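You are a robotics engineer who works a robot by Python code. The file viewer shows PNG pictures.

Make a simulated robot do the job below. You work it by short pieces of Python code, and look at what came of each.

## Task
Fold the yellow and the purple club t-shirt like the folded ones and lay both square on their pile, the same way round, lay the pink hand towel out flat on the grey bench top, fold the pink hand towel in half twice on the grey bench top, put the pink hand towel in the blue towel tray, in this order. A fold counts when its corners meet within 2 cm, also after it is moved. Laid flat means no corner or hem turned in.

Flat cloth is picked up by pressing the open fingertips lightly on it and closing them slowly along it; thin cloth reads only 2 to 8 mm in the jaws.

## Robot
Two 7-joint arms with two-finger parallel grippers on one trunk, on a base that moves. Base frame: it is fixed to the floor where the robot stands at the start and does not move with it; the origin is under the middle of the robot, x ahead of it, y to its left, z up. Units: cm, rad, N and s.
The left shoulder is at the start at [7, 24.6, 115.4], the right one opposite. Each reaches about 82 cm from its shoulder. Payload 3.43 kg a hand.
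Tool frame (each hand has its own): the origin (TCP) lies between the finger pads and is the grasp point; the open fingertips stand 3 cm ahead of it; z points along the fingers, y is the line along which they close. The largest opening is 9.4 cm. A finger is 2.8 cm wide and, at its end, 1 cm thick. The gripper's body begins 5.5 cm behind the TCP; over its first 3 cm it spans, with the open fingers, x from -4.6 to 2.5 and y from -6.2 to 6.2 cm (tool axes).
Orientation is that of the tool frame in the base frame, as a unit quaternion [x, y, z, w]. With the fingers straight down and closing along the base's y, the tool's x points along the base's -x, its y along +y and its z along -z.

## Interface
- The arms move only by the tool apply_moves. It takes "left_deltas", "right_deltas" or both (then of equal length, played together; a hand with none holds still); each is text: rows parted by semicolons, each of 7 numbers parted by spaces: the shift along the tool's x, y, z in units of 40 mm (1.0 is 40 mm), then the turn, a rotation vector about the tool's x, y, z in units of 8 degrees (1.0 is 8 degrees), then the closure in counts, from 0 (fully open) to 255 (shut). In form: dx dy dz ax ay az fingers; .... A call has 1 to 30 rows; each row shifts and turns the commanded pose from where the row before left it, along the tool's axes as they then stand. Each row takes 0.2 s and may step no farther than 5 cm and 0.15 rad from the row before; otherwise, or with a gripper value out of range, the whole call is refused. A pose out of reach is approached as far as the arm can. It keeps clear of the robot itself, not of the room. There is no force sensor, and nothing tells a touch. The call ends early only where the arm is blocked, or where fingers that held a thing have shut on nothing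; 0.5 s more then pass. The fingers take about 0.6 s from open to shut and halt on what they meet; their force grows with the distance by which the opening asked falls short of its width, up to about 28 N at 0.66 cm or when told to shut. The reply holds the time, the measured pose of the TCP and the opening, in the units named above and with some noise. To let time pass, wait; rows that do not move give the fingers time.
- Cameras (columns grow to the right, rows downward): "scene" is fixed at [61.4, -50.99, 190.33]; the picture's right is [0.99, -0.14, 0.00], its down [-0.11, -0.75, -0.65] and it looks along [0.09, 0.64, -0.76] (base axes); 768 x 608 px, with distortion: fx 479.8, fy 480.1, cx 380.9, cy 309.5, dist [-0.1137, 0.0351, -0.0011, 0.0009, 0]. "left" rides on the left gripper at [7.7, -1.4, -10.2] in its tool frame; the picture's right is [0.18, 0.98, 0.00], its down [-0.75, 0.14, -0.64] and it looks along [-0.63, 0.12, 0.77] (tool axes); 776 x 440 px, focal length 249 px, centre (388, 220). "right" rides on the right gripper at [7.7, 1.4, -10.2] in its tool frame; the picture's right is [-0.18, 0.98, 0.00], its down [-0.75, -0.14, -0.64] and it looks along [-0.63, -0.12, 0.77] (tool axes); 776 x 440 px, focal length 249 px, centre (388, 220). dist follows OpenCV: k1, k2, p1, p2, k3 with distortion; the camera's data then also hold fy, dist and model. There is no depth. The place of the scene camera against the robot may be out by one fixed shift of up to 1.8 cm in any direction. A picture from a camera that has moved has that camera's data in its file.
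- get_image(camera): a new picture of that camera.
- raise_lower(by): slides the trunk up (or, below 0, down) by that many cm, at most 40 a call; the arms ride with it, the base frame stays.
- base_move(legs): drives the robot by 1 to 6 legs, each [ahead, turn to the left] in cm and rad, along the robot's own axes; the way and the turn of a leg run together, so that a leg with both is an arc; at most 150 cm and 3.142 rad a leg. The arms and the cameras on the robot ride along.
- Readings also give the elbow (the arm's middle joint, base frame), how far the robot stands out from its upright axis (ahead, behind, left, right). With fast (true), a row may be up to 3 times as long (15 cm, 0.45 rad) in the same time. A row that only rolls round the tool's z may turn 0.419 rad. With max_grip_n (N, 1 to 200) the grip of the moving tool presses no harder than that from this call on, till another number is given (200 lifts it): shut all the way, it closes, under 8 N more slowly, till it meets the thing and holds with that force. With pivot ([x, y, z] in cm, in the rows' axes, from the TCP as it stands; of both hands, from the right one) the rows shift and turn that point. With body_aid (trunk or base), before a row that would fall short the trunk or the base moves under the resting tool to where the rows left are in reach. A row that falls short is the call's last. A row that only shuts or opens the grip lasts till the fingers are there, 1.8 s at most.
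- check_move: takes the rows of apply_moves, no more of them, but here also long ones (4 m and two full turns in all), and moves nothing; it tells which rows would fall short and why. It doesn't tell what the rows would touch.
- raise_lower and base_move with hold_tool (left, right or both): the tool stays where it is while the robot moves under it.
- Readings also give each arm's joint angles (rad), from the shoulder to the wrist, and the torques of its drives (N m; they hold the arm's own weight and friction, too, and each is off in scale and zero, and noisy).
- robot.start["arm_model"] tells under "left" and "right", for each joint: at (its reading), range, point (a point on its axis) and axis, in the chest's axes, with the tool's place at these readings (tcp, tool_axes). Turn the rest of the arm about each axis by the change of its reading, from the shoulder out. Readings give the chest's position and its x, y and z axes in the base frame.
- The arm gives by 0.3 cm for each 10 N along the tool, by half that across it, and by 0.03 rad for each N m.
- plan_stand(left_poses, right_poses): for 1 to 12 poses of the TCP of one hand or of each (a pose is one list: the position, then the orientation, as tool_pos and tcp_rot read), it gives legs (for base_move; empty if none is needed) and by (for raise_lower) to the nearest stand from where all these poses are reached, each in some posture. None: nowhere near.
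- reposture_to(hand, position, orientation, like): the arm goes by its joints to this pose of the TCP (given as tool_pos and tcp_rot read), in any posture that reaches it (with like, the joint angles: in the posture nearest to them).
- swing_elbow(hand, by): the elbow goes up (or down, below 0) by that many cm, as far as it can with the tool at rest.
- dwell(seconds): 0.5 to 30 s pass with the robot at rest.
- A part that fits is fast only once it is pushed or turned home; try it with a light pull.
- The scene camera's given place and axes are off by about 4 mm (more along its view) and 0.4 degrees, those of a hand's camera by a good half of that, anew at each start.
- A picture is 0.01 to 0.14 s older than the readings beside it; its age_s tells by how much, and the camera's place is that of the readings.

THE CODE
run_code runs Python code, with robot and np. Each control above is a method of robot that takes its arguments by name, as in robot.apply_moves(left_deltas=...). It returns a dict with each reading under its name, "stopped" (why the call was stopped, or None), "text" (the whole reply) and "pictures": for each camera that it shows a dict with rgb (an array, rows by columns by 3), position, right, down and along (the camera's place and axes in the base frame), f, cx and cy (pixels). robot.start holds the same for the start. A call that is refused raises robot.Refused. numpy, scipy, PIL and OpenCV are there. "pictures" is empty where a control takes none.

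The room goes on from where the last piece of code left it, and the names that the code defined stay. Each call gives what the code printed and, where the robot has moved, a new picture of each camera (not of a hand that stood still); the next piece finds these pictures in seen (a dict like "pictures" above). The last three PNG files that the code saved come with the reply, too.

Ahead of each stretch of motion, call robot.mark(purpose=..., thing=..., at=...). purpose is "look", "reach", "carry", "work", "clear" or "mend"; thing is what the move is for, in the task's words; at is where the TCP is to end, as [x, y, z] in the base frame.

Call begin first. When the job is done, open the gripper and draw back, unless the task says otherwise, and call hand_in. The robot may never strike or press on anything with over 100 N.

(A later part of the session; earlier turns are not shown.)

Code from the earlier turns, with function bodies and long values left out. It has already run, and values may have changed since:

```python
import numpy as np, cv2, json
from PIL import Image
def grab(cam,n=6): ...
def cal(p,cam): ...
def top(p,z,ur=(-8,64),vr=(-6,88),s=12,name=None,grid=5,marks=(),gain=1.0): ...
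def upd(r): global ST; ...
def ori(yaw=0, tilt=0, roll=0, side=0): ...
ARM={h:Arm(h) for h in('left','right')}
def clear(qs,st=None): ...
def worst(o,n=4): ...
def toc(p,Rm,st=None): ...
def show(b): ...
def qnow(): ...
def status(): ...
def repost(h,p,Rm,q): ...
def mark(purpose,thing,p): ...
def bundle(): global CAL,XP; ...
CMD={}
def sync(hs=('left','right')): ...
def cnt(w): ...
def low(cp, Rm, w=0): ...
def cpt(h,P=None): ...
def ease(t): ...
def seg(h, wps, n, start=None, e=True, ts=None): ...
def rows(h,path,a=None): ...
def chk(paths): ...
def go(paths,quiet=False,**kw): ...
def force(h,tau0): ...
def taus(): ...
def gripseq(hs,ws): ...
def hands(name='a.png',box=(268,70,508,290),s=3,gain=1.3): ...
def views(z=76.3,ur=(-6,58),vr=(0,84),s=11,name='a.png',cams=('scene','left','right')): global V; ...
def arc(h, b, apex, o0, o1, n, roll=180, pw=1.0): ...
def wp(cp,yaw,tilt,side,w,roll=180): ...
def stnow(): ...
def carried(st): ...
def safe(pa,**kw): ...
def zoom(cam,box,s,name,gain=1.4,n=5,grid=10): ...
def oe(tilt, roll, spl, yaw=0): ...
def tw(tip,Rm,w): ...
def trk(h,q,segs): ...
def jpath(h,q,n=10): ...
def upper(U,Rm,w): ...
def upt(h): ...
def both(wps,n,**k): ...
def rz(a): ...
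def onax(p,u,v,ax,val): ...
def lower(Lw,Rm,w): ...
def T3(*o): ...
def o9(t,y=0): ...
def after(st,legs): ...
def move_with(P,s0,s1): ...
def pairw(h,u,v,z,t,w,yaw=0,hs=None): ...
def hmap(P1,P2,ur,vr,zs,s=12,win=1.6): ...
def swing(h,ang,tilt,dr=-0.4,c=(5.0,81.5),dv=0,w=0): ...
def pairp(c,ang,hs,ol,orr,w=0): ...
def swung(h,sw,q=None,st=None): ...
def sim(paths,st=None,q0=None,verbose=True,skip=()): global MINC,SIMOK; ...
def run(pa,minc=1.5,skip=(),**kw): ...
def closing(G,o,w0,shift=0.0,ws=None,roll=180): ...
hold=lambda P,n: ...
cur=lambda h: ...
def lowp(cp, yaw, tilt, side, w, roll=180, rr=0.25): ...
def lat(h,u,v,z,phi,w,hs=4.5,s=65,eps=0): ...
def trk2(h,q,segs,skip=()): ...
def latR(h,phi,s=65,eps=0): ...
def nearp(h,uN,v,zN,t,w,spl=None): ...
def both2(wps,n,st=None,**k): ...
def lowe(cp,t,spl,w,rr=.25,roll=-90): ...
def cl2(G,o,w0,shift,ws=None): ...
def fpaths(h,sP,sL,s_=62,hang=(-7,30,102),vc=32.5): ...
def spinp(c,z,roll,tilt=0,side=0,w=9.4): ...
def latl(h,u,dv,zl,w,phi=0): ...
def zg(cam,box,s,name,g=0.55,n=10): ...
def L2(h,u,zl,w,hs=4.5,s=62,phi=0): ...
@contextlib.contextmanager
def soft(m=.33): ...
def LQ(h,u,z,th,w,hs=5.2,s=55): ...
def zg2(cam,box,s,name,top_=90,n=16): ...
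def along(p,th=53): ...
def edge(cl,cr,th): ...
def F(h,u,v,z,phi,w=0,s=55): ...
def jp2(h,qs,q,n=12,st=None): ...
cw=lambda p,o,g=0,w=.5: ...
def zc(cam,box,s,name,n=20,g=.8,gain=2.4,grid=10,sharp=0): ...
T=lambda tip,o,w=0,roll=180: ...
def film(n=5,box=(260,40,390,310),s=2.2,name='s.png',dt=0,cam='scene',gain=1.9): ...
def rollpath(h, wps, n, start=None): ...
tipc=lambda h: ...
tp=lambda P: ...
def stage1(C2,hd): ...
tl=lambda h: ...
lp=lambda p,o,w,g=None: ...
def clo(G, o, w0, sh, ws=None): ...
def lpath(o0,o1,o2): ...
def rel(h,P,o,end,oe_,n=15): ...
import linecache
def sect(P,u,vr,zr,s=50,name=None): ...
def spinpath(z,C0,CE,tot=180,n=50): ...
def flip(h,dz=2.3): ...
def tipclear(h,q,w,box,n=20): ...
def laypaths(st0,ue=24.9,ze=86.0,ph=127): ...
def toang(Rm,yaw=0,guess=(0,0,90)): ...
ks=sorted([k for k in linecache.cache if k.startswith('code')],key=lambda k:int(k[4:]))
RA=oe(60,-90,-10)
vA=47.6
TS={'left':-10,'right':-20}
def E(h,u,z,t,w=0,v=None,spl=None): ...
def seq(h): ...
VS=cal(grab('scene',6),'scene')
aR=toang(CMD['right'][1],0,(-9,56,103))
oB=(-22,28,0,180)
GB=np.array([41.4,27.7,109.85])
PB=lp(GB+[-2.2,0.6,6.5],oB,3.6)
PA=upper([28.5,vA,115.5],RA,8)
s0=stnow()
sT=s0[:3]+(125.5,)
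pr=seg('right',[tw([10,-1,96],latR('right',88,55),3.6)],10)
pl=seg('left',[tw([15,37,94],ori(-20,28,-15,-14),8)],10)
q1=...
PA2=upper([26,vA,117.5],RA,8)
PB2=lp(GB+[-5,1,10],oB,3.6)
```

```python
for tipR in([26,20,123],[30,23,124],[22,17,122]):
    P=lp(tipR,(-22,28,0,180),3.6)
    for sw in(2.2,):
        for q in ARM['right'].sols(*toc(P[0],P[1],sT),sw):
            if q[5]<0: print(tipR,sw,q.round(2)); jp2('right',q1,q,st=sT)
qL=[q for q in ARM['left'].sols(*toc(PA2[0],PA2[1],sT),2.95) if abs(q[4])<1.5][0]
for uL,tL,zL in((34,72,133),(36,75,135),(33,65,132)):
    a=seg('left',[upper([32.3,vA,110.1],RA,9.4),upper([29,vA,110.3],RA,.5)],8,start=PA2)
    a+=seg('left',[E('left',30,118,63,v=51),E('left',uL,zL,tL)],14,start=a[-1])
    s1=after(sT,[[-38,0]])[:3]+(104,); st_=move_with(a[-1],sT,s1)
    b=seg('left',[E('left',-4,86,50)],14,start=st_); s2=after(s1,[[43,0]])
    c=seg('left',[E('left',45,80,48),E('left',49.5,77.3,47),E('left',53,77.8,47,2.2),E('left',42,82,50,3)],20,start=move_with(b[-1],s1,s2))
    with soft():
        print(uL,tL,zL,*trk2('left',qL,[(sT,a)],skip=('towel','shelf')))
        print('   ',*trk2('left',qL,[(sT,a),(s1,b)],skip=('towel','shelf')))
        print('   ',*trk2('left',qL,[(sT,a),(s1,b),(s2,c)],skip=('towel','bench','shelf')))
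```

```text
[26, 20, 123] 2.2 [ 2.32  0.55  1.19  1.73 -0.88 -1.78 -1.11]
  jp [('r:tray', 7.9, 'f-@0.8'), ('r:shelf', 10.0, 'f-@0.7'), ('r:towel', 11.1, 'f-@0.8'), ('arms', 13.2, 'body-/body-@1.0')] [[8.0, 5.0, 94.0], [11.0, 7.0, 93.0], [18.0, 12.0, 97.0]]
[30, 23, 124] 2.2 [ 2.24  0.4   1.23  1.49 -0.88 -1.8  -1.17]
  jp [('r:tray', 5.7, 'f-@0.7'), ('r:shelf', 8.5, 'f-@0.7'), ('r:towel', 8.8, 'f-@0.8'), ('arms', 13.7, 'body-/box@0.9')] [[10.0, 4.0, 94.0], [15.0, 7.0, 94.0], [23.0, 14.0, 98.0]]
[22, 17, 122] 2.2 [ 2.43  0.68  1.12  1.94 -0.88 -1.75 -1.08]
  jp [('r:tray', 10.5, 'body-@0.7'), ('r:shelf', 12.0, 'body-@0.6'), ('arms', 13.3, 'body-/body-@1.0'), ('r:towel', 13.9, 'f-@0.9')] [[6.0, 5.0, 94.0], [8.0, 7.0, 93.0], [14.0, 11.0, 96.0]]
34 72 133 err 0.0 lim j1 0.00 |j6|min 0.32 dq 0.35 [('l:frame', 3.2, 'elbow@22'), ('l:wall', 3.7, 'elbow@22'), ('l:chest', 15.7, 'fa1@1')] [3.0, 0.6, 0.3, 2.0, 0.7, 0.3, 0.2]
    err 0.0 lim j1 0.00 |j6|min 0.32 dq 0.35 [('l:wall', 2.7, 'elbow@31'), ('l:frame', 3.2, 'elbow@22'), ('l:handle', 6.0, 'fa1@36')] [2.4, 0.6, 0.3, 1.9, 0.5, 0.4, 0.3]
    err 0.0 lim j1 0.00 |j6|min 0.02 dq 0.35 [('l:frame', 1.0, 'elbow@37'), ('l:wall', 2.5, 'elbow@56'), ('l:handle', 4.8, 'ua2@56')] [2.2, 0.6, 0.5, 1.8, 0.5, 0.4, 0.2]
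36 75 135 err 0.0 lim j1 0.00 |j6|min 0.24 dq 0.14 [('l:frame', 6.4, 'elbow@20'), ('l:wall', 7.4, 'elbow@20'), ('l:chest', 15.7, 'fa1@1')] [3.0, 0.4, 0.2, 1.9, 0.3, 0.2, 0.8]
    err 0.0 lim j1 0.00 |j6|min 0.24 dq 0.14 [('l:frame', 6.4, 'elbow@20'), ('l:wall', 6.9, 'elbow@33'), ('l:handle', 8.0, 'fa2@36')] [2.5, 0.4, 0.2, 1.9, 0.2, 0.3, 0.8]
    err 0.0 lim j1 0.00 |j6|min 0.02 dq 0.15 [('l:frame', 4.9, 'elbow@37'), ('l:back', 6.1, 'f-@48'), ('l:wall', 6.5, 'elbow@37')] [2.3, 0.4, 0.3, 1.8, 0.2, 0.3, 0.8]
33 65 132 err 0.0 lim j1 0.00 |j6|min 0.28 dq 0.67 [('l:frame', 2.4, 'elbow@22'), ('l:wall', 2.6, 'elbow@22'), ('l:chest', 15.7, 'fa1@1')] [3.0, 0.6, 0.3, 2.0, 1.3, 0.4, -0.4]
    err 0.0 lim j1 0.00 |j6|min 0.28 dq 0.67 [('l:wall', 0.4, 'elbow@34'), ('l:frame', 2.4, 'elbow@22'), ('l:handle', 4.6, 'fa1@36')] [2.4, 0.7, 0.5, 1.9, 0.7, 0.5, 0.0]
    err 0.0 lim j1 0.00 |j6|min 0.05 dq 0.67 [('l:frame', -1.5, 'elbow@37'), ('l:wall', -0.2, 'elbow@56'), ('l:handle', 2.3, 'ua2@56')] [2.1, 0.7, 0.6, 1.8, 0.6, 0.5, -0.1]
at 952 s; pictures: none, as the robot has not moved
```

```python
qR=[q for q in ARM['right'].sols(*toc(*lp([26,20,123],oB,3.6)[:2],sT),2.2) if q[5]<0][0]; PB2=lp([26,20,123],oB,3.6)
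def towelplan(sl,sr,swl,zc2=104,verbose=True):
    global TS,RA
    TS={'left':sl,'right':sr}; RA=oe(60,-90,sl); PA2=upper([26,vA,117.5],RA,8)
    qL=[q for q in ARM['left'].sols(*toc(PA2[0],PA2[1],sT),swl) if abs(q[4])<1.5 and q[0]>0][0]; print('=====',sl,sr,qL.round(2))
    a={'left':seg('left',[upper([32.3,vA,110.1],RA,9.4),upper([29,vA,110.3],RA,.5)],12,start=PA2),'right':seg('right',[lp(GB+[-2,.5,5],oB,3.6),lp(GB,oB,3.6)],12,start=PB2)}
    b={'left':seg('left',[E('left',32,118,70,v=51),E('left',36,128,82)],16,start=a['left'][-1]),'right':seg('right',[lp([39,28.5,118],(-50,24,20,180),0),E('right',36,128,50)],16,start=a['right'][-1])}
    s1=after(sT,[[-39,0]])[:3]+(zc2,)
    c={h:seg(h,[E(h,-3,86,48)],16,start=move_with(b[h][-1],sT,s1)) for h in ARM}; s2=after(s1,[[43.5,0]])
    d={h:seg(h,[E(h,46,80,48),E(h,49,77.3,47),E(h,52.5,77.8,47,2.2),E(h,42,81,50,3)],20,start=move_with(c[h][-1],s1,s2)) for h in ARM}
    with soft():
        q=sim(a,sT,{'left':qL,'right':qR},skip=('towel',)); q=sim(b,sT,q,skip=('towel',)); q=sim(c,s1,q); print(worst(clear(q,after(s1,[[30,0]])),3)); q=sim(d,s2,q,skip=('bench',))
towelplan(14,-12,2.7); towelplan(20,-12,2.5)
```

```text
===== 14 -12 [2.54 0.3  0.69 2.26 0.59 1.39 0.18]
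sim 12 err {'left': 0.01, 'right': 0} lim {'left': (0.28, 4), 'right': (0.45, 2)} step {'left': [2.0, 0], 'right': [2.6, 0]} dq {'left': 0.06, 'right': 0.11} 
    [('l:shelf', 1.3, 'f-@7'), ('r:tray', 1.6, 'f+@11'), ('r:shelf', 4.1, 'f+@11'), ('arms', 9.4, 'cam/box@11'), ('l:frame', 10.0, 'elbow@0')] 
    {'left': [2.37, 0.24, 0.64, 2.08, 0.51, 1.32, 0.22], 'right': [1.85, 0.04, 1.17, 0.89, -1.13, -1.52, -1.44]}
sim 16 err {'left': 0.01, 'right': 0.01} lim {'left': (0.34, 1), 'right': (0.45, 2)} step {'left': [1.6, 0.032], 'right': [1.5, 0.119]} dq {'left': 0.02, 'right': 0.14} 
    [('r:tray', 1.8, 'f+@0'), ('l:shelf', 4.5, 'f+@2'), ('r:shelf', 4.6, 'f+@0'), ('l:frame', 5.2, 'elbow@15'), ('arms', 5.9, 'cam/box@15')] 
    {'left': [2.62, 0.45, 0.52, 2.0, 0.28, 1.21, 0.23], 'right': [2.37, 0.13, 1.01, 1.4, -1.2, -1.44, 0.17]}
sim 16 err {'left': 0.01, 'right': 0.01} lim {'left': (0.35, 1), 'right': (0.42, 2)} step {'left': [1.6, 0.049], 'right': [1.7, 0.003]} dq {'left': 0.04, 'right': 0.03} 
    [('arms', 4.6, 'cam/box@11'), ('l:wall', 7.6, 'elbow@1'), ('l:handle', 11.6, 'fa0@15'), ('r:pile', 16.0, 'body-@15'), ('r:bench', 16.4, 'body+@15')] 
    {'left': [2.3, 0.4, 0.53, 1.8, 0.81, 0.95, -0.11], 'right': [2.1, 0.02, 0.82, 1.5, -1.54, -1.23, 0.49]}
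[('arms', 4.7, 'cam/box'), ('l:frame', 6.5, 'elbow'), ('r:pile', 7.4, 'cam')]
sim 20 err {'left': 0.01, 'right': 0.01} lim {'left': (0.6, 2), 'right': (0.22, 2)} step {'left': [2.0, 0.008], 'right': [2.0, 0.008]} dq {'left': 0.12, 'right': 0.18} 
    [('r:pile', 2.3, 'cam@19'), ('l:shelf', 2.8, 'fa1@13'), ('r:shelf', 3.2, 'wrist@0'), ('arms', 4.7, 'cam/box@0'), ('r:towel', 4.9, 'wrist@0')] 
    {'left': [2.15, 0.34, 0.52, 1.71, 0.66, 0.94, 0.05], 'right': [2.0, -0.02, 0.74, 1.43, -1.68, -1.17, 0.58]}
===== 20 -12 [ 2.34  0.39  0.86  2.2   0.45  1.72 -0.06]
sim 12 err {'left': 0.01, 'right': 0} lim {'left': (0.34, 4), 'right': (0.45, 2)} step {'left': [2.0, 0], 'right': [2.6, 0]} dq {'left': 0.05, 'right': 0.11} 
    [('l:shelf', 1.1, 'f-@7'), ('r:tray', 1.6, 'f+@11'), ('r:shelf', 4.1, 'f+@11'), ('l:frame', 7.9, 'elbow@0'), ('arms', 8.4, 'cam/box@11')] 
    {'left': [2.19, 0.33, 0.81, 2.02, 0.38, 1.63, -0.03], 'right': [1.85, 0.04, 1.17, 0.89, -1.13, -1.52, -1.44]}
sim 16 err {'left': 0.01, 'right': 0.01} lim {'left': (0.48, 4), 'right': (0.45, 2)} step {'left': [1.6, 0.032], 'right': [1.5, 0.119]} dq {'left': 0.02, 'right': 0.14} 
    [('r:tray', 1.8, 'f+@0'), ('l:frame', 2.7, 'elbow@15'), ('l:shelf', 4.3, 'f+@2'), ('r:shelf', 4.6, 'f+@0'), ('l:wall', 4.6, 'elbow@15')] 
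    {'left': [2.44, 0.56, 0.74, 1.96, 0.18, 1.49, -0.06], 'right': [2.37, 0.13, 1.01, 1.4, -1.2, -1.44, 0.17]}
sim 16 err {'left': 0.01, 'right': 0.01} lim {'left': (0.53, 1), 'right': (0.42, 2)} step {'left': [1.6, 0.049], 'right': [1.7, 0.003]} dq {'left': 0.04, 'right': 0.03} 
    [('arms', 3.1, 'wrist/wrist@15'), ('l:wall', 5.2, 'elbow@2'), ('l:handle', 8.9, 'fa0@15'), ('r:pile', 16.0, 'body-@15'), ('r:bench', 16.4, 'body+@15')] 
    {'left': [2.12, 0.51, 0.77, 1.75, 0.62, 1.29, -0.33], 'right': [2.1, 0.02, 0.82, 1.5, -1.54, -1.23, 0.49]}
[('arms', 3.1, 'wrist/wrist'), ('l:handle', 4.1, 'elbow'), ('l:frame', 4.1, 'elbow')]
sim 20 err {'left': 0.01, 'right': 0.01} lim {'left': (0.63, 2), 'right': (0.22, 2)} step {'left': [2.0, 0.008], 'right': [2.0, 0.008]} dq {'left': 0.13, 'right': 0.18} 
    [('r:pile', 2.3, 'cam@19'), ('arms', 3.1, 'wrist/wrist@19'), ('r:shelf', 3.2, 'wrist@0'), ('l:shelf', 3.5, 'wrist@0'), ('r:towel', 4.9, 'wrist@0')] 
    {'left': [1.98, 0.44, 0.75, 1.66, 0.52, 1.25, -0.2], 'right': [2.0, -0.02, 0.74, 1.43, -1.68, -1.17, 0.58]}
at 952 s; pictures: none, as the robot has not moved
```

```python
towelplan(12,-12,2.85,100)
pr=seg('right',[tw([10,-1,96],latR('right',88,55),3.6)],10)
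pl=seg('left',[tw([15,37,94],ori(-20,28,-15,-14),8)],10)
mark('clear','purple club t-shirt',pr[-1][0])
if run({'left':pl,'right':pr},quiet=True):
    VS=cal(grab('scene',6),'scene'); top(VS,83,(0,34),(-4,26),26,'b.png',gain=1.5)
    PA2=upper([26,vA,117.5],RA,8)
    mark('reach','pink hand towel',PA2[0])
    upd(robot.raise_lower(by=17)); upd(robot.dwell(seconds=.5)); sync(); sT=stnow()
    qL=[q for q in ARM['left'].sols(*toc(PA2[0],PA2[1]),2.85) if abs(q[4])<1.5 and q[0]>0][0]
    if jp2('left',qnow(),qL)>4: repost('left',PA2[0],PA2[1],qL); sync(['left'])
    qR=[q for q in ARM['right'].sols(*toc(PB2[0],PB2[1]),2.2) if q[5]<0][0]
    if jp2('right',qnow(),qR)>4:
        mark('reach','pink hand towel',PB2[0]); repost('right',PB2[0],PB2[1],qR); sync(['right'])
    status()
```

```text
===== 12 -12 [2.64 0.2  0.6  2.28 0.66 1.21 0.34]
sim 12 err {'left': 0.01, 'right': 0} lim {'left': (0.26, 4), 'right': (0.45, 2)} step {'left': [2.0, 0], 'right': [2.6, 0]} dq {'left': 0.06, 'right': 0.11} 
    [('l:shelf', 1.4, 'f-@7'), ('r:tray', 1.6, 'f+@11'), ('r:shelf', 4.1, 'f+@11'), ('arms', 9.8, 'cam/box@11'), ('l:frame', 12.7, 'elbow@0')] 
    {'left': [2.46, 0.14, 0.54, 2.1, 0.57, 1.16, 0.39], 'right': [1.85, 0.04, 1.17, 0.89, -1.13, -1.52, -1.44]}
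sim 16 err {'left': 0.01, 'right': 0.01} lim {'left': (0.26, 1), 'right': (0.45, 2)} step {'left': [1.6, 0.032], 'right': [1.5, 0.119]} dq {'left': 0.02, 'right': 0.14} 
    [('r:tray', 1.8, 'f+@0'), ('l:shelf', 4.6, 'f+@2'), ('r:shelf', 4.6, 'f+@0'), ('arms', 6.3, 'cam/box@15'), ('l:frame', 8.0, 'elbow@15')] 
    {'left': [2.71, 0.33, 0.4, 2.02, 0.31, 1.08, 0.42], 'right': [2.37, 0.13, 1.01, 1.4, -1.2, -1.44, 0.17]}
sim 16 err {'left': 0.01, 'right': 0.01} lim {'left': (0.26, 1), 'right': (0.45, 2)} step {'left': [1.2, 0.049], 'right': [1.4, 0.003]} dq {'left': 0.06, 'right': 0.02} 
    [('arms', 4.9, 'cam/box@11'), ('l:wall', 10.5, 'elbow@2'), ('l:handle', 13.8, 'fa1@15'), ('r:pile', 16.0, 'body-@15'), ('r:bench', 16.4, 'body+@15')] 
    {'left': [2.47, 0.29, 0.39, 1.81, 1.05, 0.75, -0.09], 'right': [2.17, 0.05, 0.86, 1.51, -1.46, -1.26, 0.42]}
[('arms', 5.0, 'cam/box'), ('r:pile', 7.4, 'cam'), ('l:handle', 9.2, 'ua2')]
sim 20 err {'left': 0.01, 'right': 0.01} lim {'left': (0.51, 1), 'right': (0.26, 2)} step {'left': [2.0, 0.008], 'right': [2.0, 0.008]} dq {'left': 0.12, 'right': 0.17} 
    [('r:pile', 2.3, 'cam@19'), ('l:shelf', 3.1, 'fa1@12'), ('r:shelf', 3.2, 'wrist@0'), ('r:towel', 4.9, 'wrist@0'), ('l:towel', 4.9, 'wrist@0')] 
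    {'left': [2.33, 0.23, 0.38, 1.75, 0.84, 0.74, 0.14], 'right': [2.07, 0.01, 0.79, 1.46, -1.61, -1.19, 0.51]}
sim 10 err {'left': 0, 'right': 0.01} lim {'left': (0.14, 1), 'right': (0.11, 1)} step {'left': [2.2, 0.016], 'right': [1.7, 0.041]} dq {'left': 0.08, 'right': 0.09} 
    [('r:shelf', 4.9, 'wrist@0'), ('l:shelf', 6.8, 'box@0'), ('l:towel', 8.3, 'wrist@0'), ('l:tray', 10.4, 'box@0'), ('l:pile', 10.7, 'body-@0')] 
    {'left': [2.83, 0.21, 0.53, 2.25, -0.49, -0.27, 0.91], 'right': [2.86, 0.53, -0.57, 1.88, 0.99, -1.65, 1.16]}
  jp [('l:towel', 8.6, 'f-@0.9'), ('l:shelf', 10.2, 'f+@0.8'), ('l:frame', 11.5, 'elbow@0.0'), ('l:wall', 13.4, 'elbow@0.0')] [[17.0, 32.0, 114.0], [22.0, 33.0, 116.0], [25.0, 39.0, 116.0]]
  jp [('r:tray', 7.9, 'body-@0.7'), ('r:shelf', 9.9, 'body-@0.6'), ('r:towel', 10.8, 'f-@0.8'), ('arms', 12.5, 'cam/body-@0.9')] [[7.0, 5.0, 110.0], [10.0, 8.0, 110.0], [18.0, 13.0, 113.0]]
t 964.2 stopped None chest [-29.5  32.8 125.4] 0.8
  left tip [ 24.01  47.66 114.01] z [ 0.85  0.2  -0.49] grip 7.97 q [2.64 0.22 0.6  2.28 0.66 1.2  0.33] sw 2.84 elb [ -7.  62. 149.]
  right tip [ 25.95  19.96 123.58] z [ 0.43 -0.17 -0.88] grip 3.51 q [ 2.38  0.53  1.12  1.73 -0.86 -1.72 -1.15] sw 2.26 elb [ -3.  -4. 144.]
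   [('l:towel', 8.8, 'f-'), ('l:shelf', 10.6, 'f+'), ('l:frame', 11.8, 'elbow'), ('arms', 12.9, 'cam/body-'), ('r:towel', 13.4, 'f-')]
at 964 s; pictures: scene, right, left, b.png
```

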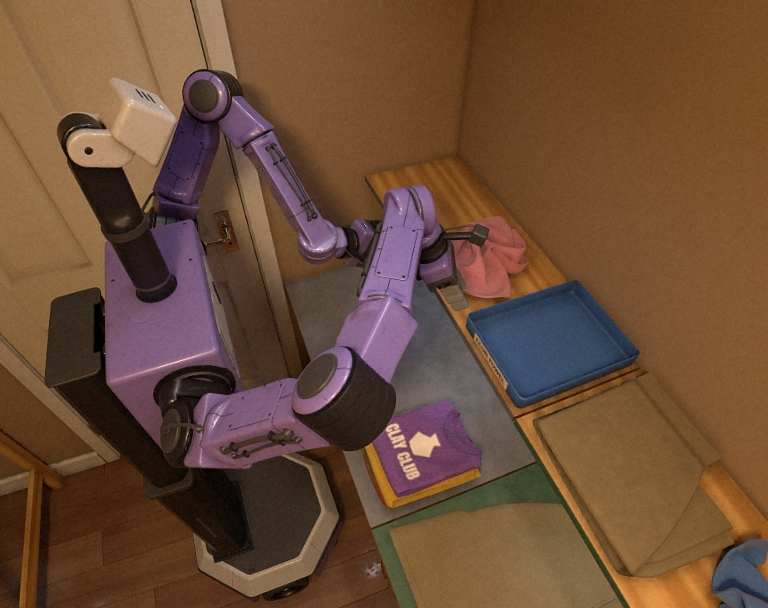

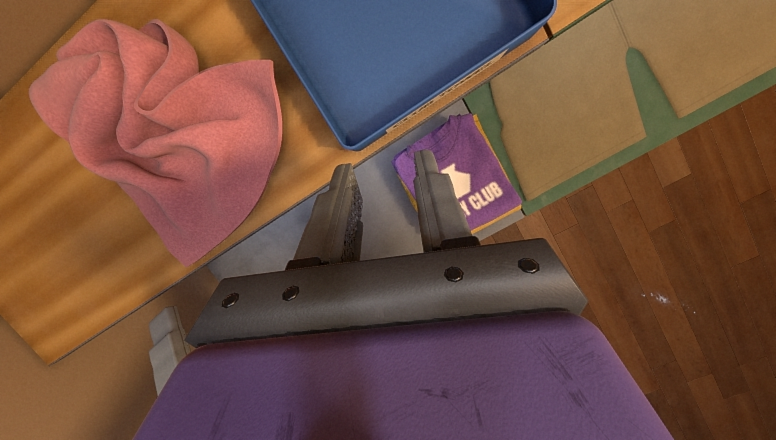

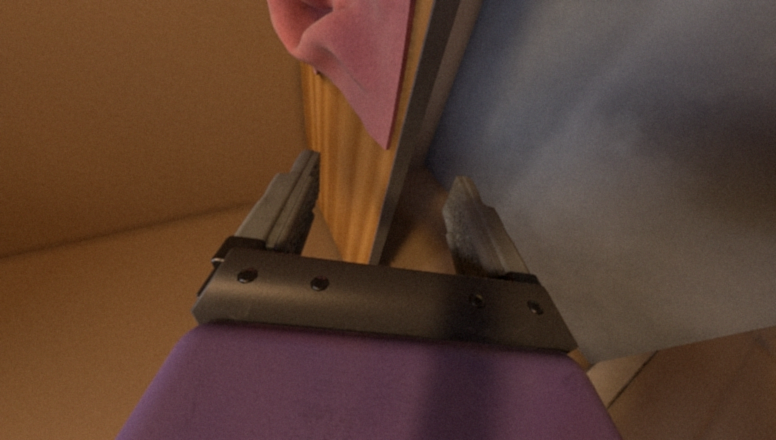

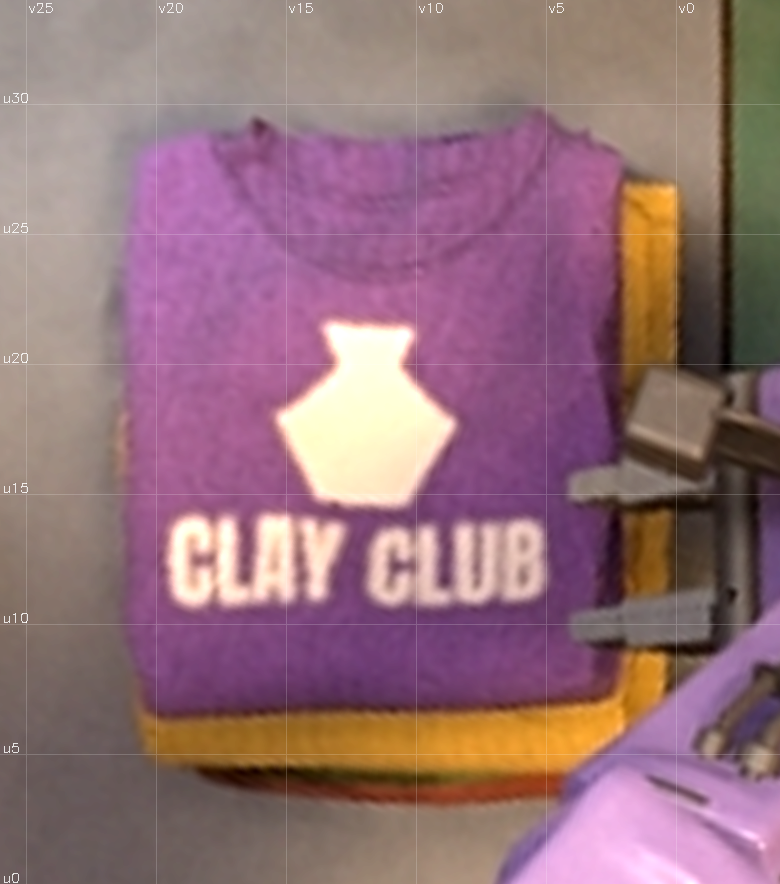

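```python
VR=zc('right',(150,40,330,280),4.5,'a.png',n=10,gain=1.4,g=1.); VL=zc('left',(340,0,470,170),6,'b.png',n=10,gain=1.8,g=1.)
top(VR,110.1,(26,48),(18,54),32,'c.png',grid=2)
print('A',T3((VL,387.5,148),(VR,187,266)))
VS=cal(grab('scene',6),'scene')
print('B',T3((VR,272,61),(VS,509,297)))
print('shelf edge',[onax(VL,*px,2,109.8).round(2) for px in((405,140),(420,70),(383,215))],[onax(VR,*px,2,109.8).round(2) for px in((250,238),(100,333))])
```

```text
A (array([ 30. ,  50.1, 110.2]), [0.1, 0.1])
B (array([ 41.7,  24.6, 112.3]), [0.03, 0.03])
shelf edge [array([ 28.49,  48.36, 109.8 ]), array([ 28.9 ,  43.36, 109.8 ]), array([ 28.76,  58.15, 109.8 ])] [array([ 28.62,  40.11, 109.8 ]), array([ 28.89,  69.87, 109.8 ])]
at 964 s; pictures: a.png, b.png, c.png
```

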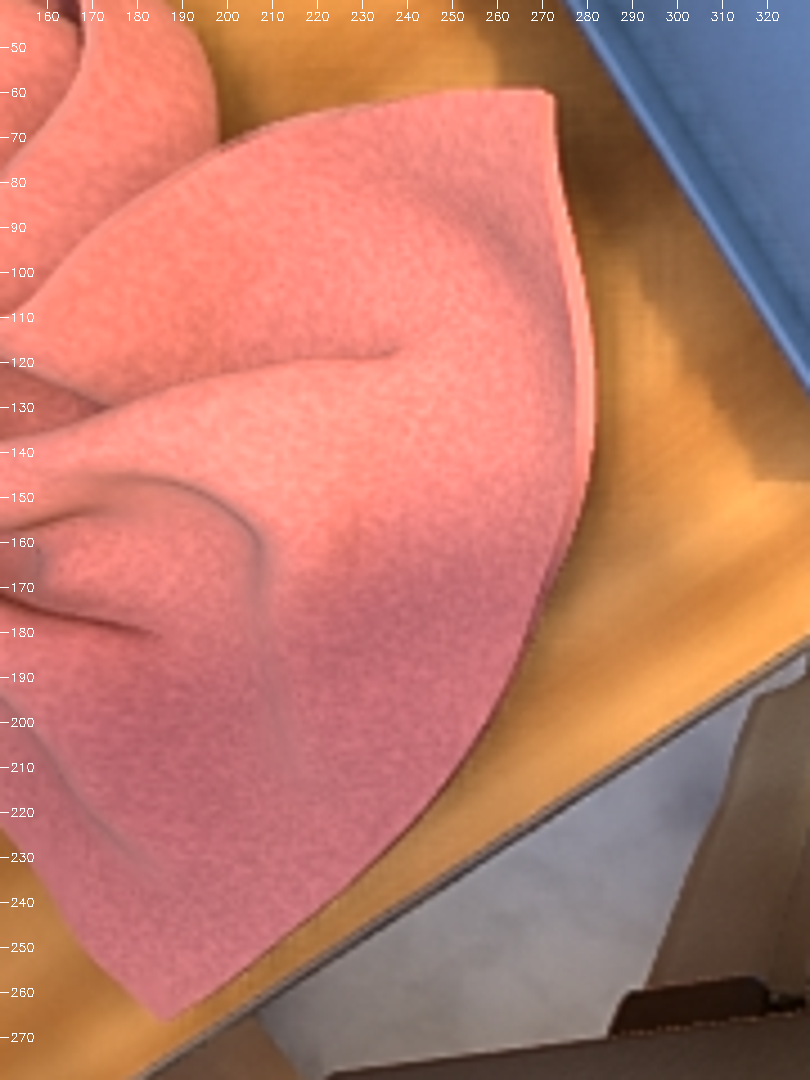

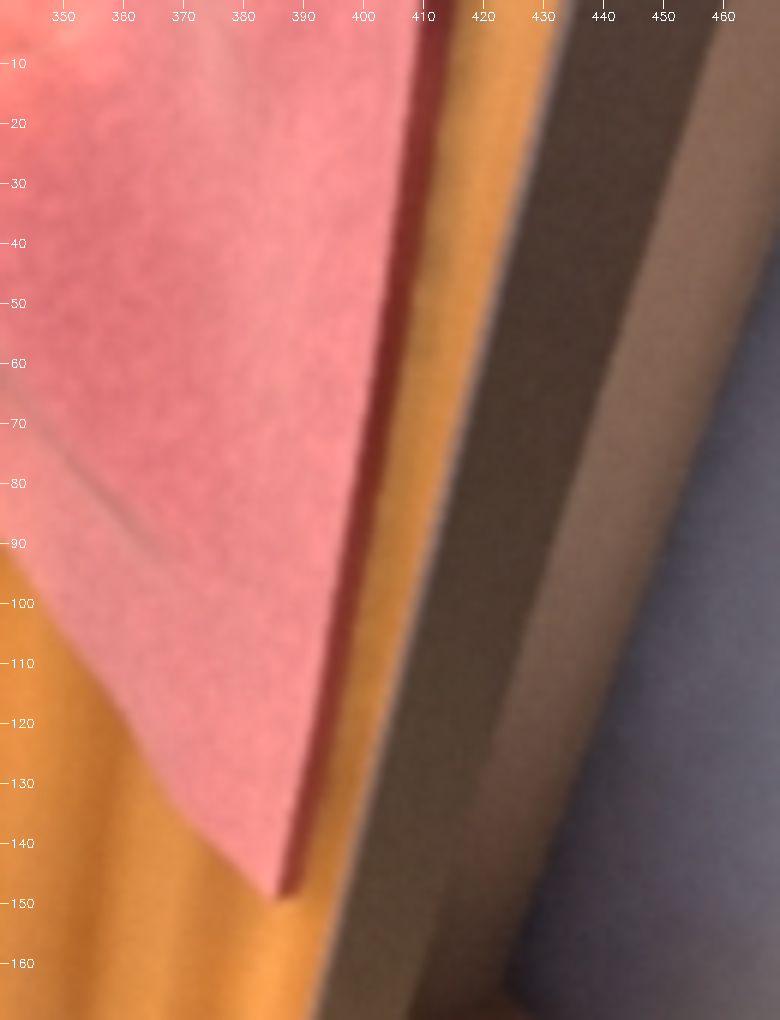

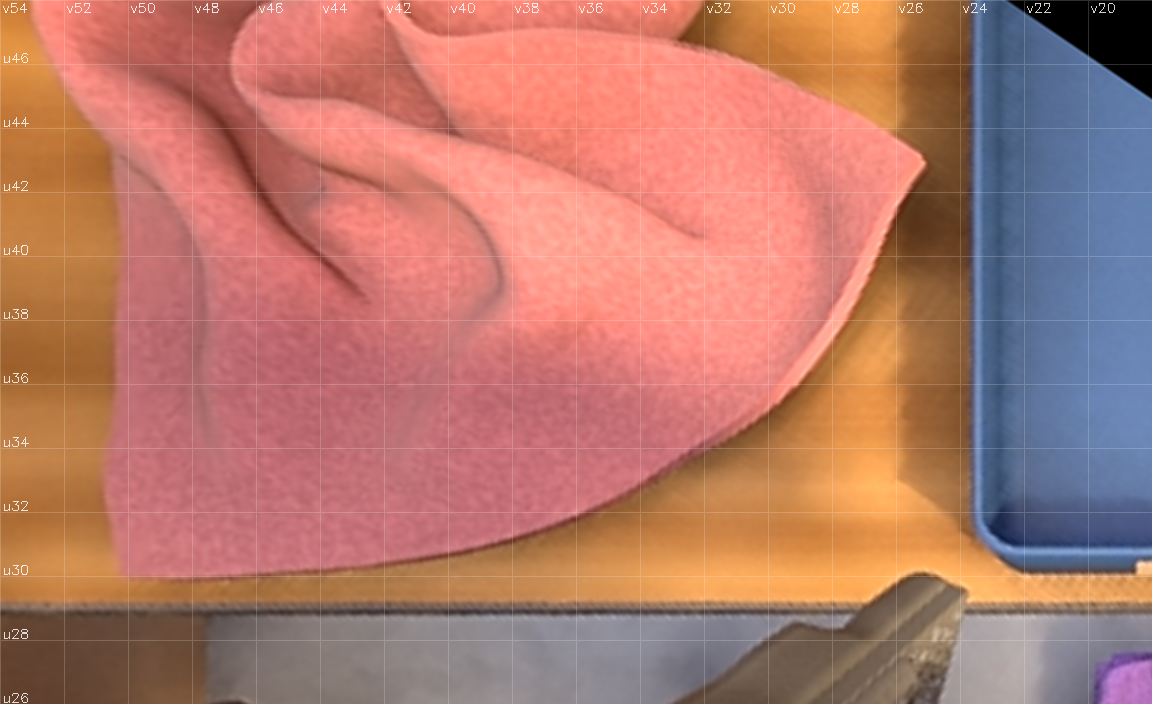

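```python
vA=48.2; Rm=RA; U0=28.9
pa=seg('left',[upper([30.8,vA,113.4],Rm,9.4),upper([32.0,vA,112.2],Rm,9.4),upper([32.25,vA,110.2],Rm,9.4)],10,ts=[0,.48,.72,1])
pb=seg('left',[upper([32.1,vA,110.08],Rm,9.4),upper([U0+.7,vA,110.08],Rm,8.0)],7,start=pa[-1],ts=[0,.15,1],e=False)
pc=seg('left',[upper([U0+.2,vA,110.2],Rm,3.5),upper([U0,vA,110.3],Rm,0.6)],9,start=pb[-1],ts=[0,.55,1],e=False)
pc+=[(pc[-1][0]+np.array([-.1*i,0,.05*i]),pc[-1][1],0) for i in(1,2,3)]
mark('reach','pink hand towel',pc[-1][0])
run({'left':pa+pb+pc},minc=1.0,skip=('towel',))
VL=zc('left',(310,60,470,230),5,'b.png',n=6,gain=1.8,g=1.); VR=cal(grab('right',5),'right'); top(VR,110.1,(24,48),(18,54),30,'c.png',grid=2,gain=1.4)
```

```text
sim 29 err {'left': 0.01} lim {'left': (0.25, 4)} step {'left': [1.5, 0.001]} dq {'left': 0.04} 
    [('l:shelf', 1.5, 'f-@9'), ('l:frame', 12.1, 'elbow@0'), ('arms', 13.1, 'cam/body-@0'), ('r:tray', 13.7, 'f-@0'), ('l:wall', 14.0, 'elbow@0')] 
    {'left': [2.48, 0.17, 0.54, 2.12, 0.56, 1.17, 0.38]}
err {'left': ([0.05, -0.07, 0.19], 0.008)}
t 970.2 stopped None chest [-29.5  32.8 125.4] 0.8
  left tip [ 28.5   48.15 110.4 ] z [ 0.85  0.21 -0.48] grip 0.32 q [2.48 0.17 0.55 2.12 0.56 1.18 0.37] sw 2.81 elb [ -3.  61. 146.]
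  right tip [ 25.96  19.96 123.56] z [ 0.43 -0.18 -0.88] grip 3.51 q [ 2.38  0.53  1.12  1.73 -0.86 -1.72 -1.15] sw 2.26 elb [ -3.  -4. 144.]
   [('l:towel', 3.5, 'f-'), ('l:shelf', 5.3, 'f+'), ('l:frame', 13.1, 'elbow'), ('r:towel', 13.3, 'f-'), ('r:tray', 13.6, 'f-')]
at 970 s; pictures: scene, left, b.png, c.png
```

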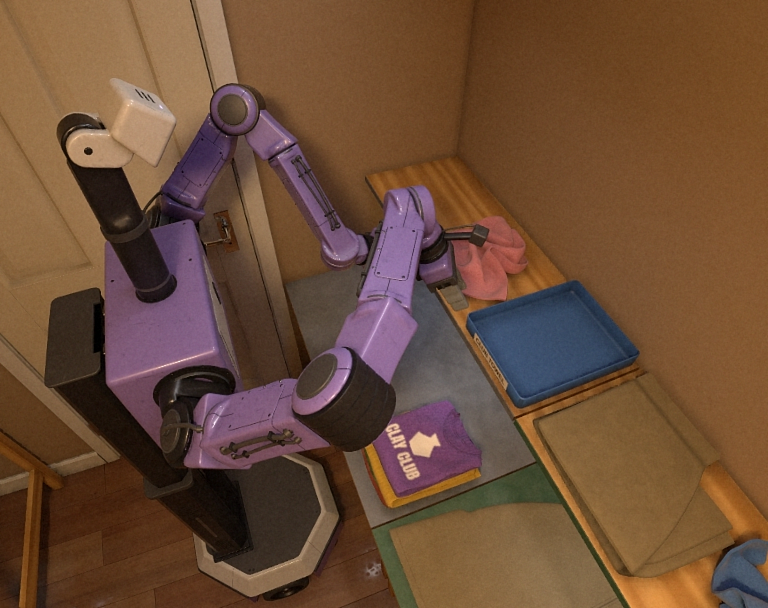

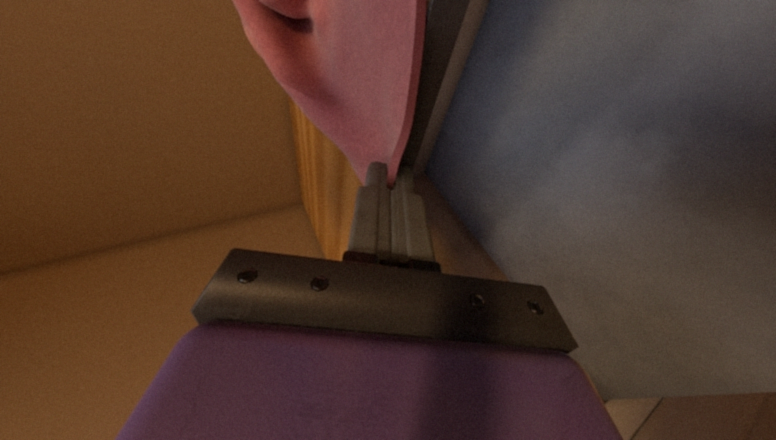

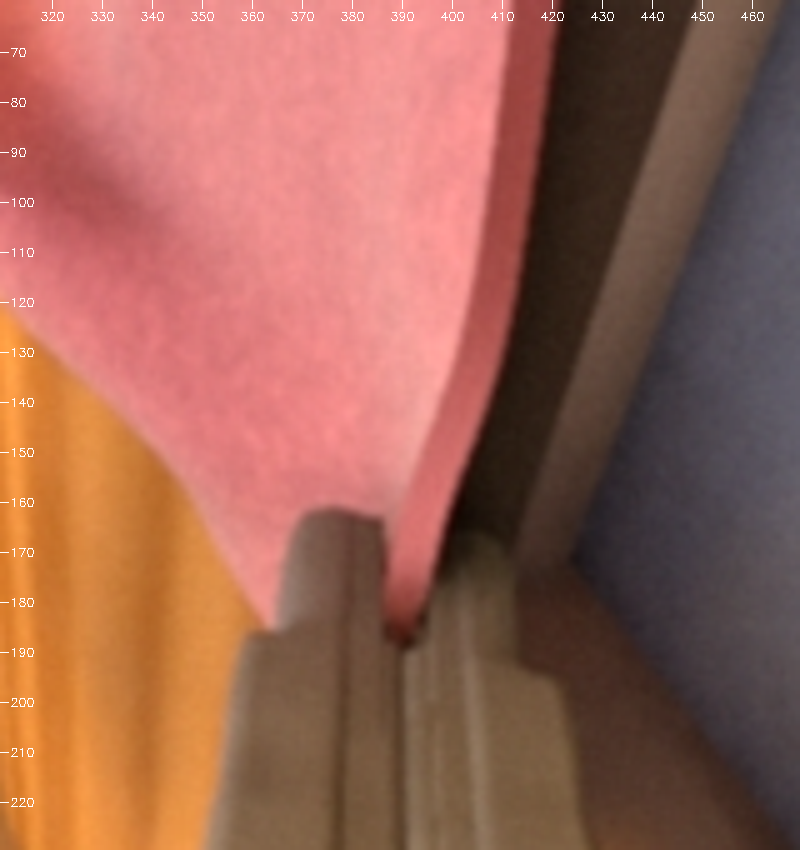

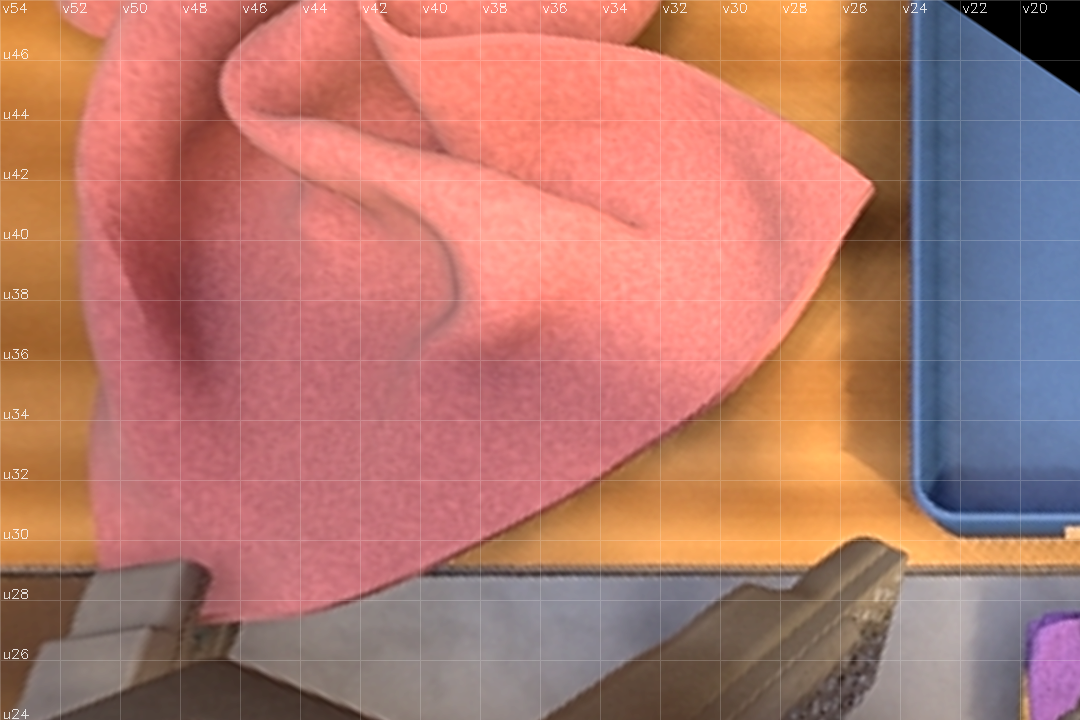

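```python
pl=seg('left',[tw([27.5,51.5,111.6],oe(60,-90,12),0),tw([26.5,55.4,112],oe(62,-90,12),0)],12)
pr=seg('right',[lp([32,27,118],(-35,24,0,180),3.6)],12)
mark('carry','pink hand towel',pl[-1][0])
run({'left':pl,'right':pr},minc=1.5,skip=('towel',))
VR=cal(grab('right',6),'right'); top(VR,110.1,(24,48),(18,56),30,'c.png',grid=2,gain=1.4); VS=zc('scene',(405,205,535,305),8,'a.png',n=8,gain=1.35,g=1.0,grid=5)
```

```text
sim 12 err {'left': 0.01, 'right': 0.01} lim {'left': (0.22, 4), 'right': (0.55, 2)} step {'left': [0.8, 0.007], 'right': [1.2, 0.026]} dq {'left': 0.03, 'right': 0.05} 
    [('l:shelf', 5.4, 'f+@0'), ('l:frame', 7.3, 'elbow@11'), ('r:tray', 8.3, 'f+@11'), ('l:wall', 9.2, 'elbow@11'), ('r:shelf', 12.4, 'f-@11')] 
    {'left': [2.62, 0.36, 0.38, 2.3, 0.37, 1.13, 0.42], 'right': [2.18, 0.15, 1.08, 1.25, -0.77, -1.73, -1.03]}
err {'left': ([-0.12, -0.03, 0.03], 0.004), 'right': ([0.03, 0.02, -0.1], 0.003)}
t 973.2 stopped None chest [-29.5  32.8 125.4] 0.8
  left tip [ 26.39  55.38 112.04] z [ 0.86  0.21 -0.46] grip 0.29 q [2.62 0.36 0.38 2.3  0.37 1.14 0.41] sw 2.72 elb [ -7.  67. 148.]
  right tip [ 32.04  27.02 118.39] z [ 0.33 -0.23 -0.91] grip 3.51 q [ 2.17  0.15  1.08  1.25 -0.77 -1.74 -1.03] sw 2.38 elb [  3.   7. 141.]
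   [('l:towel', 6.3, 'f-'), ('r:towel', 7.1, 'f-'), ('l:frame', 7.3, 'elbow'), ('l:shelf', 7.6, 'f+'), ('r:tray', 8.2, 'f+')]
at 973 s; pictures: scene, right, left, c.png, a.png
```

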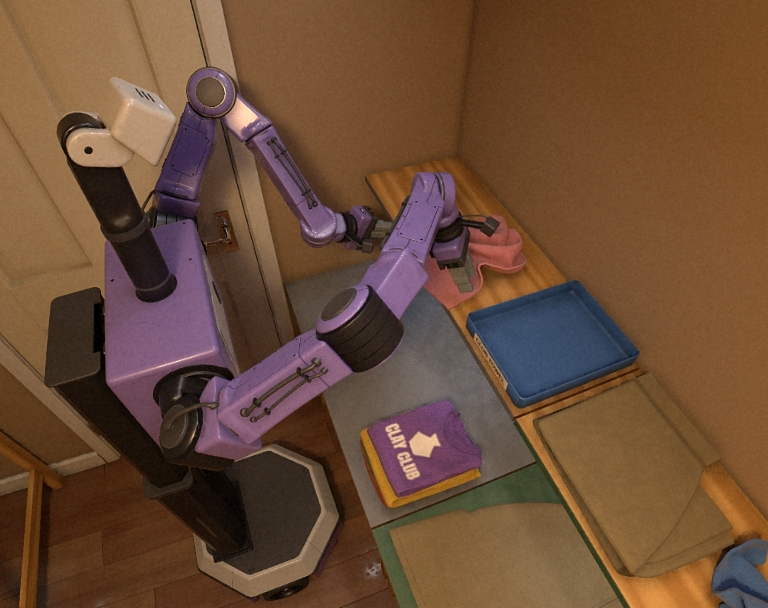

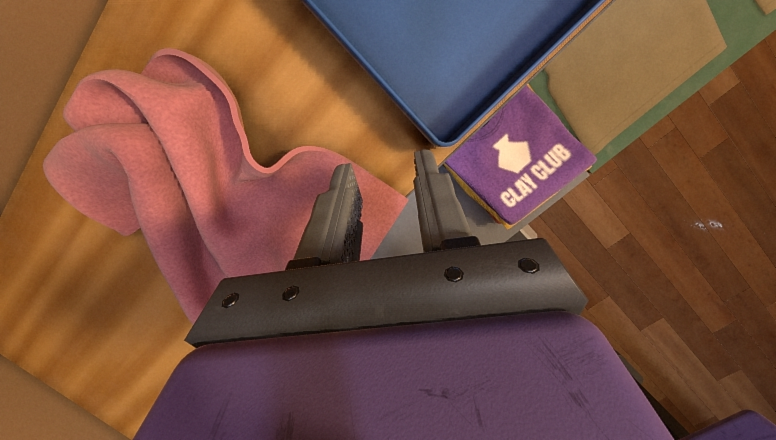

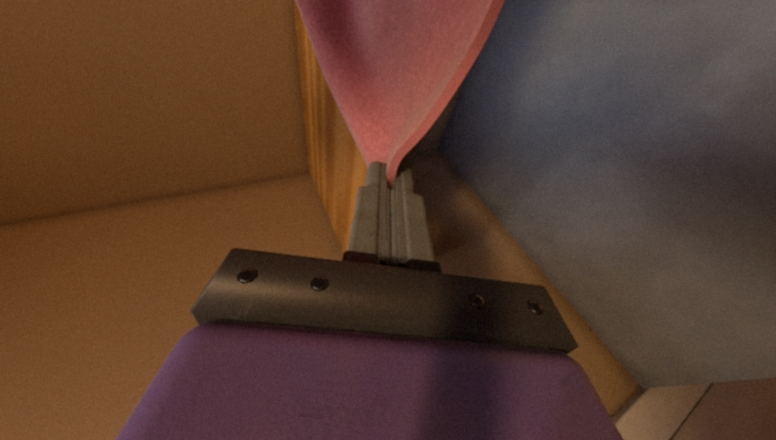

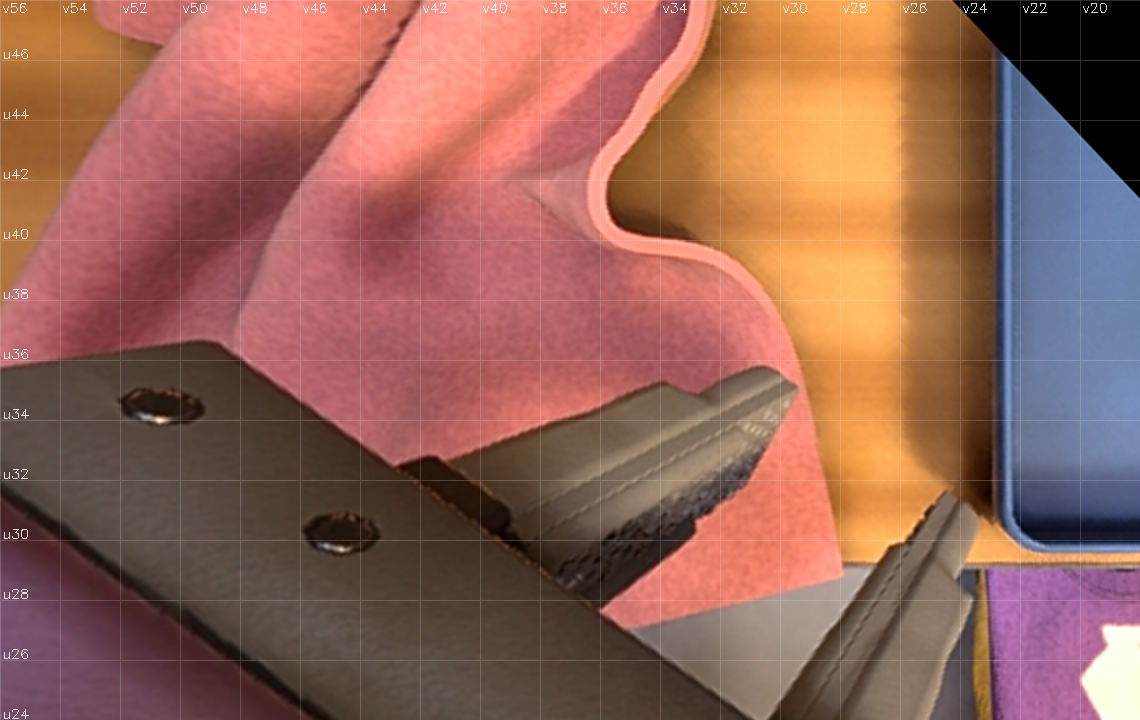

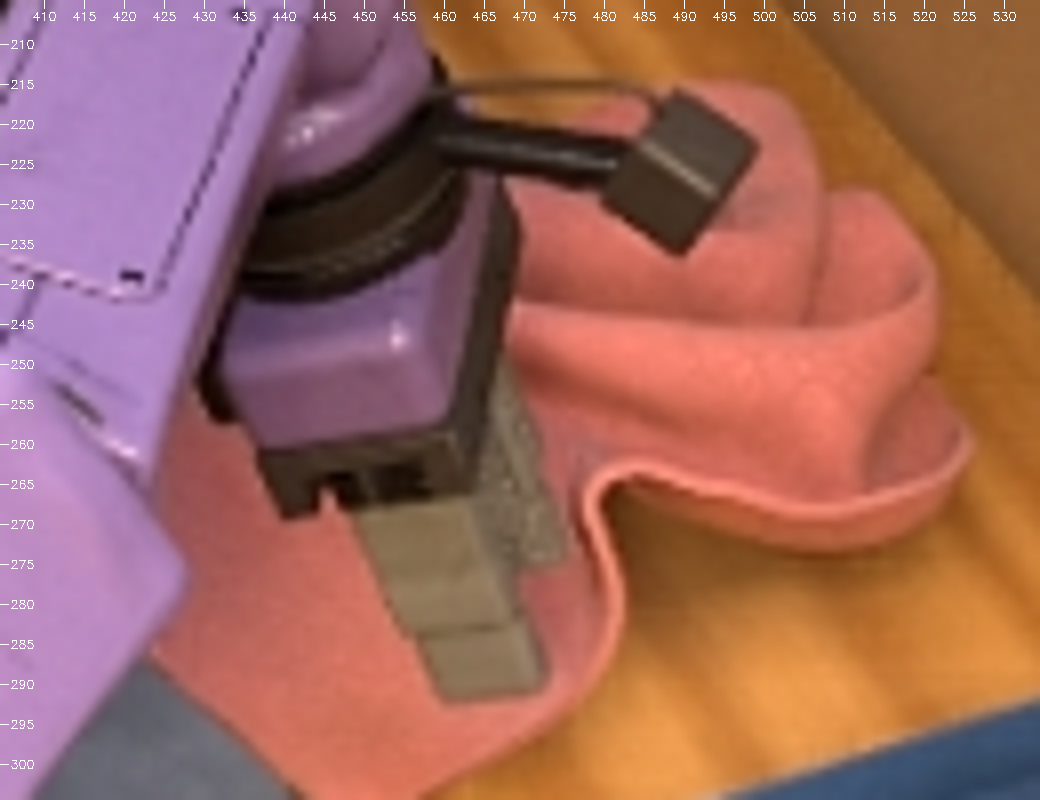

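```python
print('B',[onax(VR,406,199,2,z).round(2) for z in(110.2,110.6)],T3((VR,406,199),(VS,449,308.5)))
vB=29.9; Rm=oe(60,-90,0)
pa=seg('right',[tw([27.5,28.8,114.5],ori(-65,12,180,32),6.5),upper([29.8,vB,113],Rm,9.4),upper([30.6,vB,110.25],Rm,9.4)],19,ts=[0,.45,.82,1])
pb=seg('right',[upper([30.5,vB,110.05],Rm,9.4),upper([U0+.7,vB,110.05],Rm,8.0)],4,start=pa[-1],ts=[0,.25,1],e=False)
pc=seg('right',[upper([U0+.2,vB,110.2],Rm,3.5),upper([U0,vB,110.3],Rm,0.6)],9,start=pb[-1],ts=[0,.55,1],e=False)
pc+=[(pc[-1][0]+np.array([-.1*i,0,.05*i]),pc[-1][1],0) for i in(1,2,3)]
# lowest finger positions on the way
for P in pa[::2]:
    n=P[1][:,1]*np.sign(P[1][0,1]); tip=P[0]+3*P[1][:,2]; print((tip-n*P[2]/2).round(1),(tip+n*P[2]/2).round(1))
sim({'right':pa+pb+pc},skip=('towel',))
```

```text
B [array([ 28.99,  28.02, 110.2 ]), array([ 29.05,  27.97, 110.6 ])] (array([ 29. ,  28. , 110.2]), [0.08, 0.08])
[ 30.5  25.6 118.3] [ 32.8  28.6 118.4]
[ 29.2  25.8 117.6] [ 31.9  29.  118.2]
[ 27.5  26.2 116.4] [ 31.   29.4 117.7]
[ 25.9  26.8 114.7] [ 30.3  29.8 117. ]
[ 25.   27.7 112.5] [ 30.   30.  116.1]
[ 24.7  28.6 109.7] [ 30.   30.2 115. ]
[ 24.8  29.5 106.6] [ 29.9  30.2 113.7]
[ 25.1  29.9 104.3] [ 29.8  29.9 112.5]
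[ 25.5  29.9 102.9] [ 30.2  29.9 111.1]
[ 25.9  29.9 102.1] [ 30.6  29.9 110.2]
sim 35 err {'right': 0.01} lim {'right': (0.47, 4)} step {'right': [1.3, 0.112]} dq {'right': 0.25} 
    [('r:shelf', 3.1, 'f-@18'), ('r:tray', 6.8, 'f-@31'), ('arms', 7.0, 'cam/box@34'), ('l:frame', 7.3, 'elbow@0'), ('l:shelf', 7.6, 'f+@0')] 
    {'right': [2.29, 0.17, 0.79, 2.02, -1.97, -1.24, 0.97]}
at 973 s; pictures: none, as the robot has not moved
```

```python
mark('reach','pink hand towel',pc[-1][0])
run({'right':pa+pb+pc},minc=1.0,skip=('towel',))
VR=zc('right',(300,60,470,230),5,'b.png',n=6,gain=1.6,g=1.); VS=zc('scene',(385,205,535,325),7,'a.png',n=8,gain=1.35,g=1.0,grid=10)
```

```text
sim 35 err {'right': 0.01} lim {'right': (0.47, 4)} step {'right': [1.3, 0.112]} dq {'right': 0.25} 
    [('r:shelf', 3.1, 'f-@18'), ('r:tray', 6.8, 'f-@31'), ('arms', 7.0, 'cam/box@34'), ('l:frame', 7.3, 'elbow@0'), ('l:shelf', 7.6, 'f+@0')] 
    {'right': [2.29, 0.17, 0.79, 2.02, -1.97, -1.24, 0.97]}
err {'right': ([0.06, -0.06, -0.13], 0.005)}
t 980.8 stopped None chest [-29.5  32.8 125.3] 0.8
  left tip [ 26.41  55.38 112.08] z [ 0.86  0.21 -0.46] grip 0.29 q [2.62 0.36 0.38 2.3  0.38 1.13 0.41] sw 2.72 elb [ -7.  67. 148.]
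  right tip [ 28.51  29.84 110.07] z [ 0.87 -0.   -0.5 ] grip 0.28 q [ 2.28  0.19  0.8   2.02 -1.97 -1.26  0.96] sw 2.62 elb [  1.   5. 142.]
   [('r:towel', 3.5, 'f-'), ('r:shelf', 5.3, 'f+'), ('l:towel', 6.3, 'f-'), ('r:tray', 6.9, 'f-'), ('arms', 7.1, 'cam/box')]
at 981 s; pictures: scene, right, b.png, a.png
```

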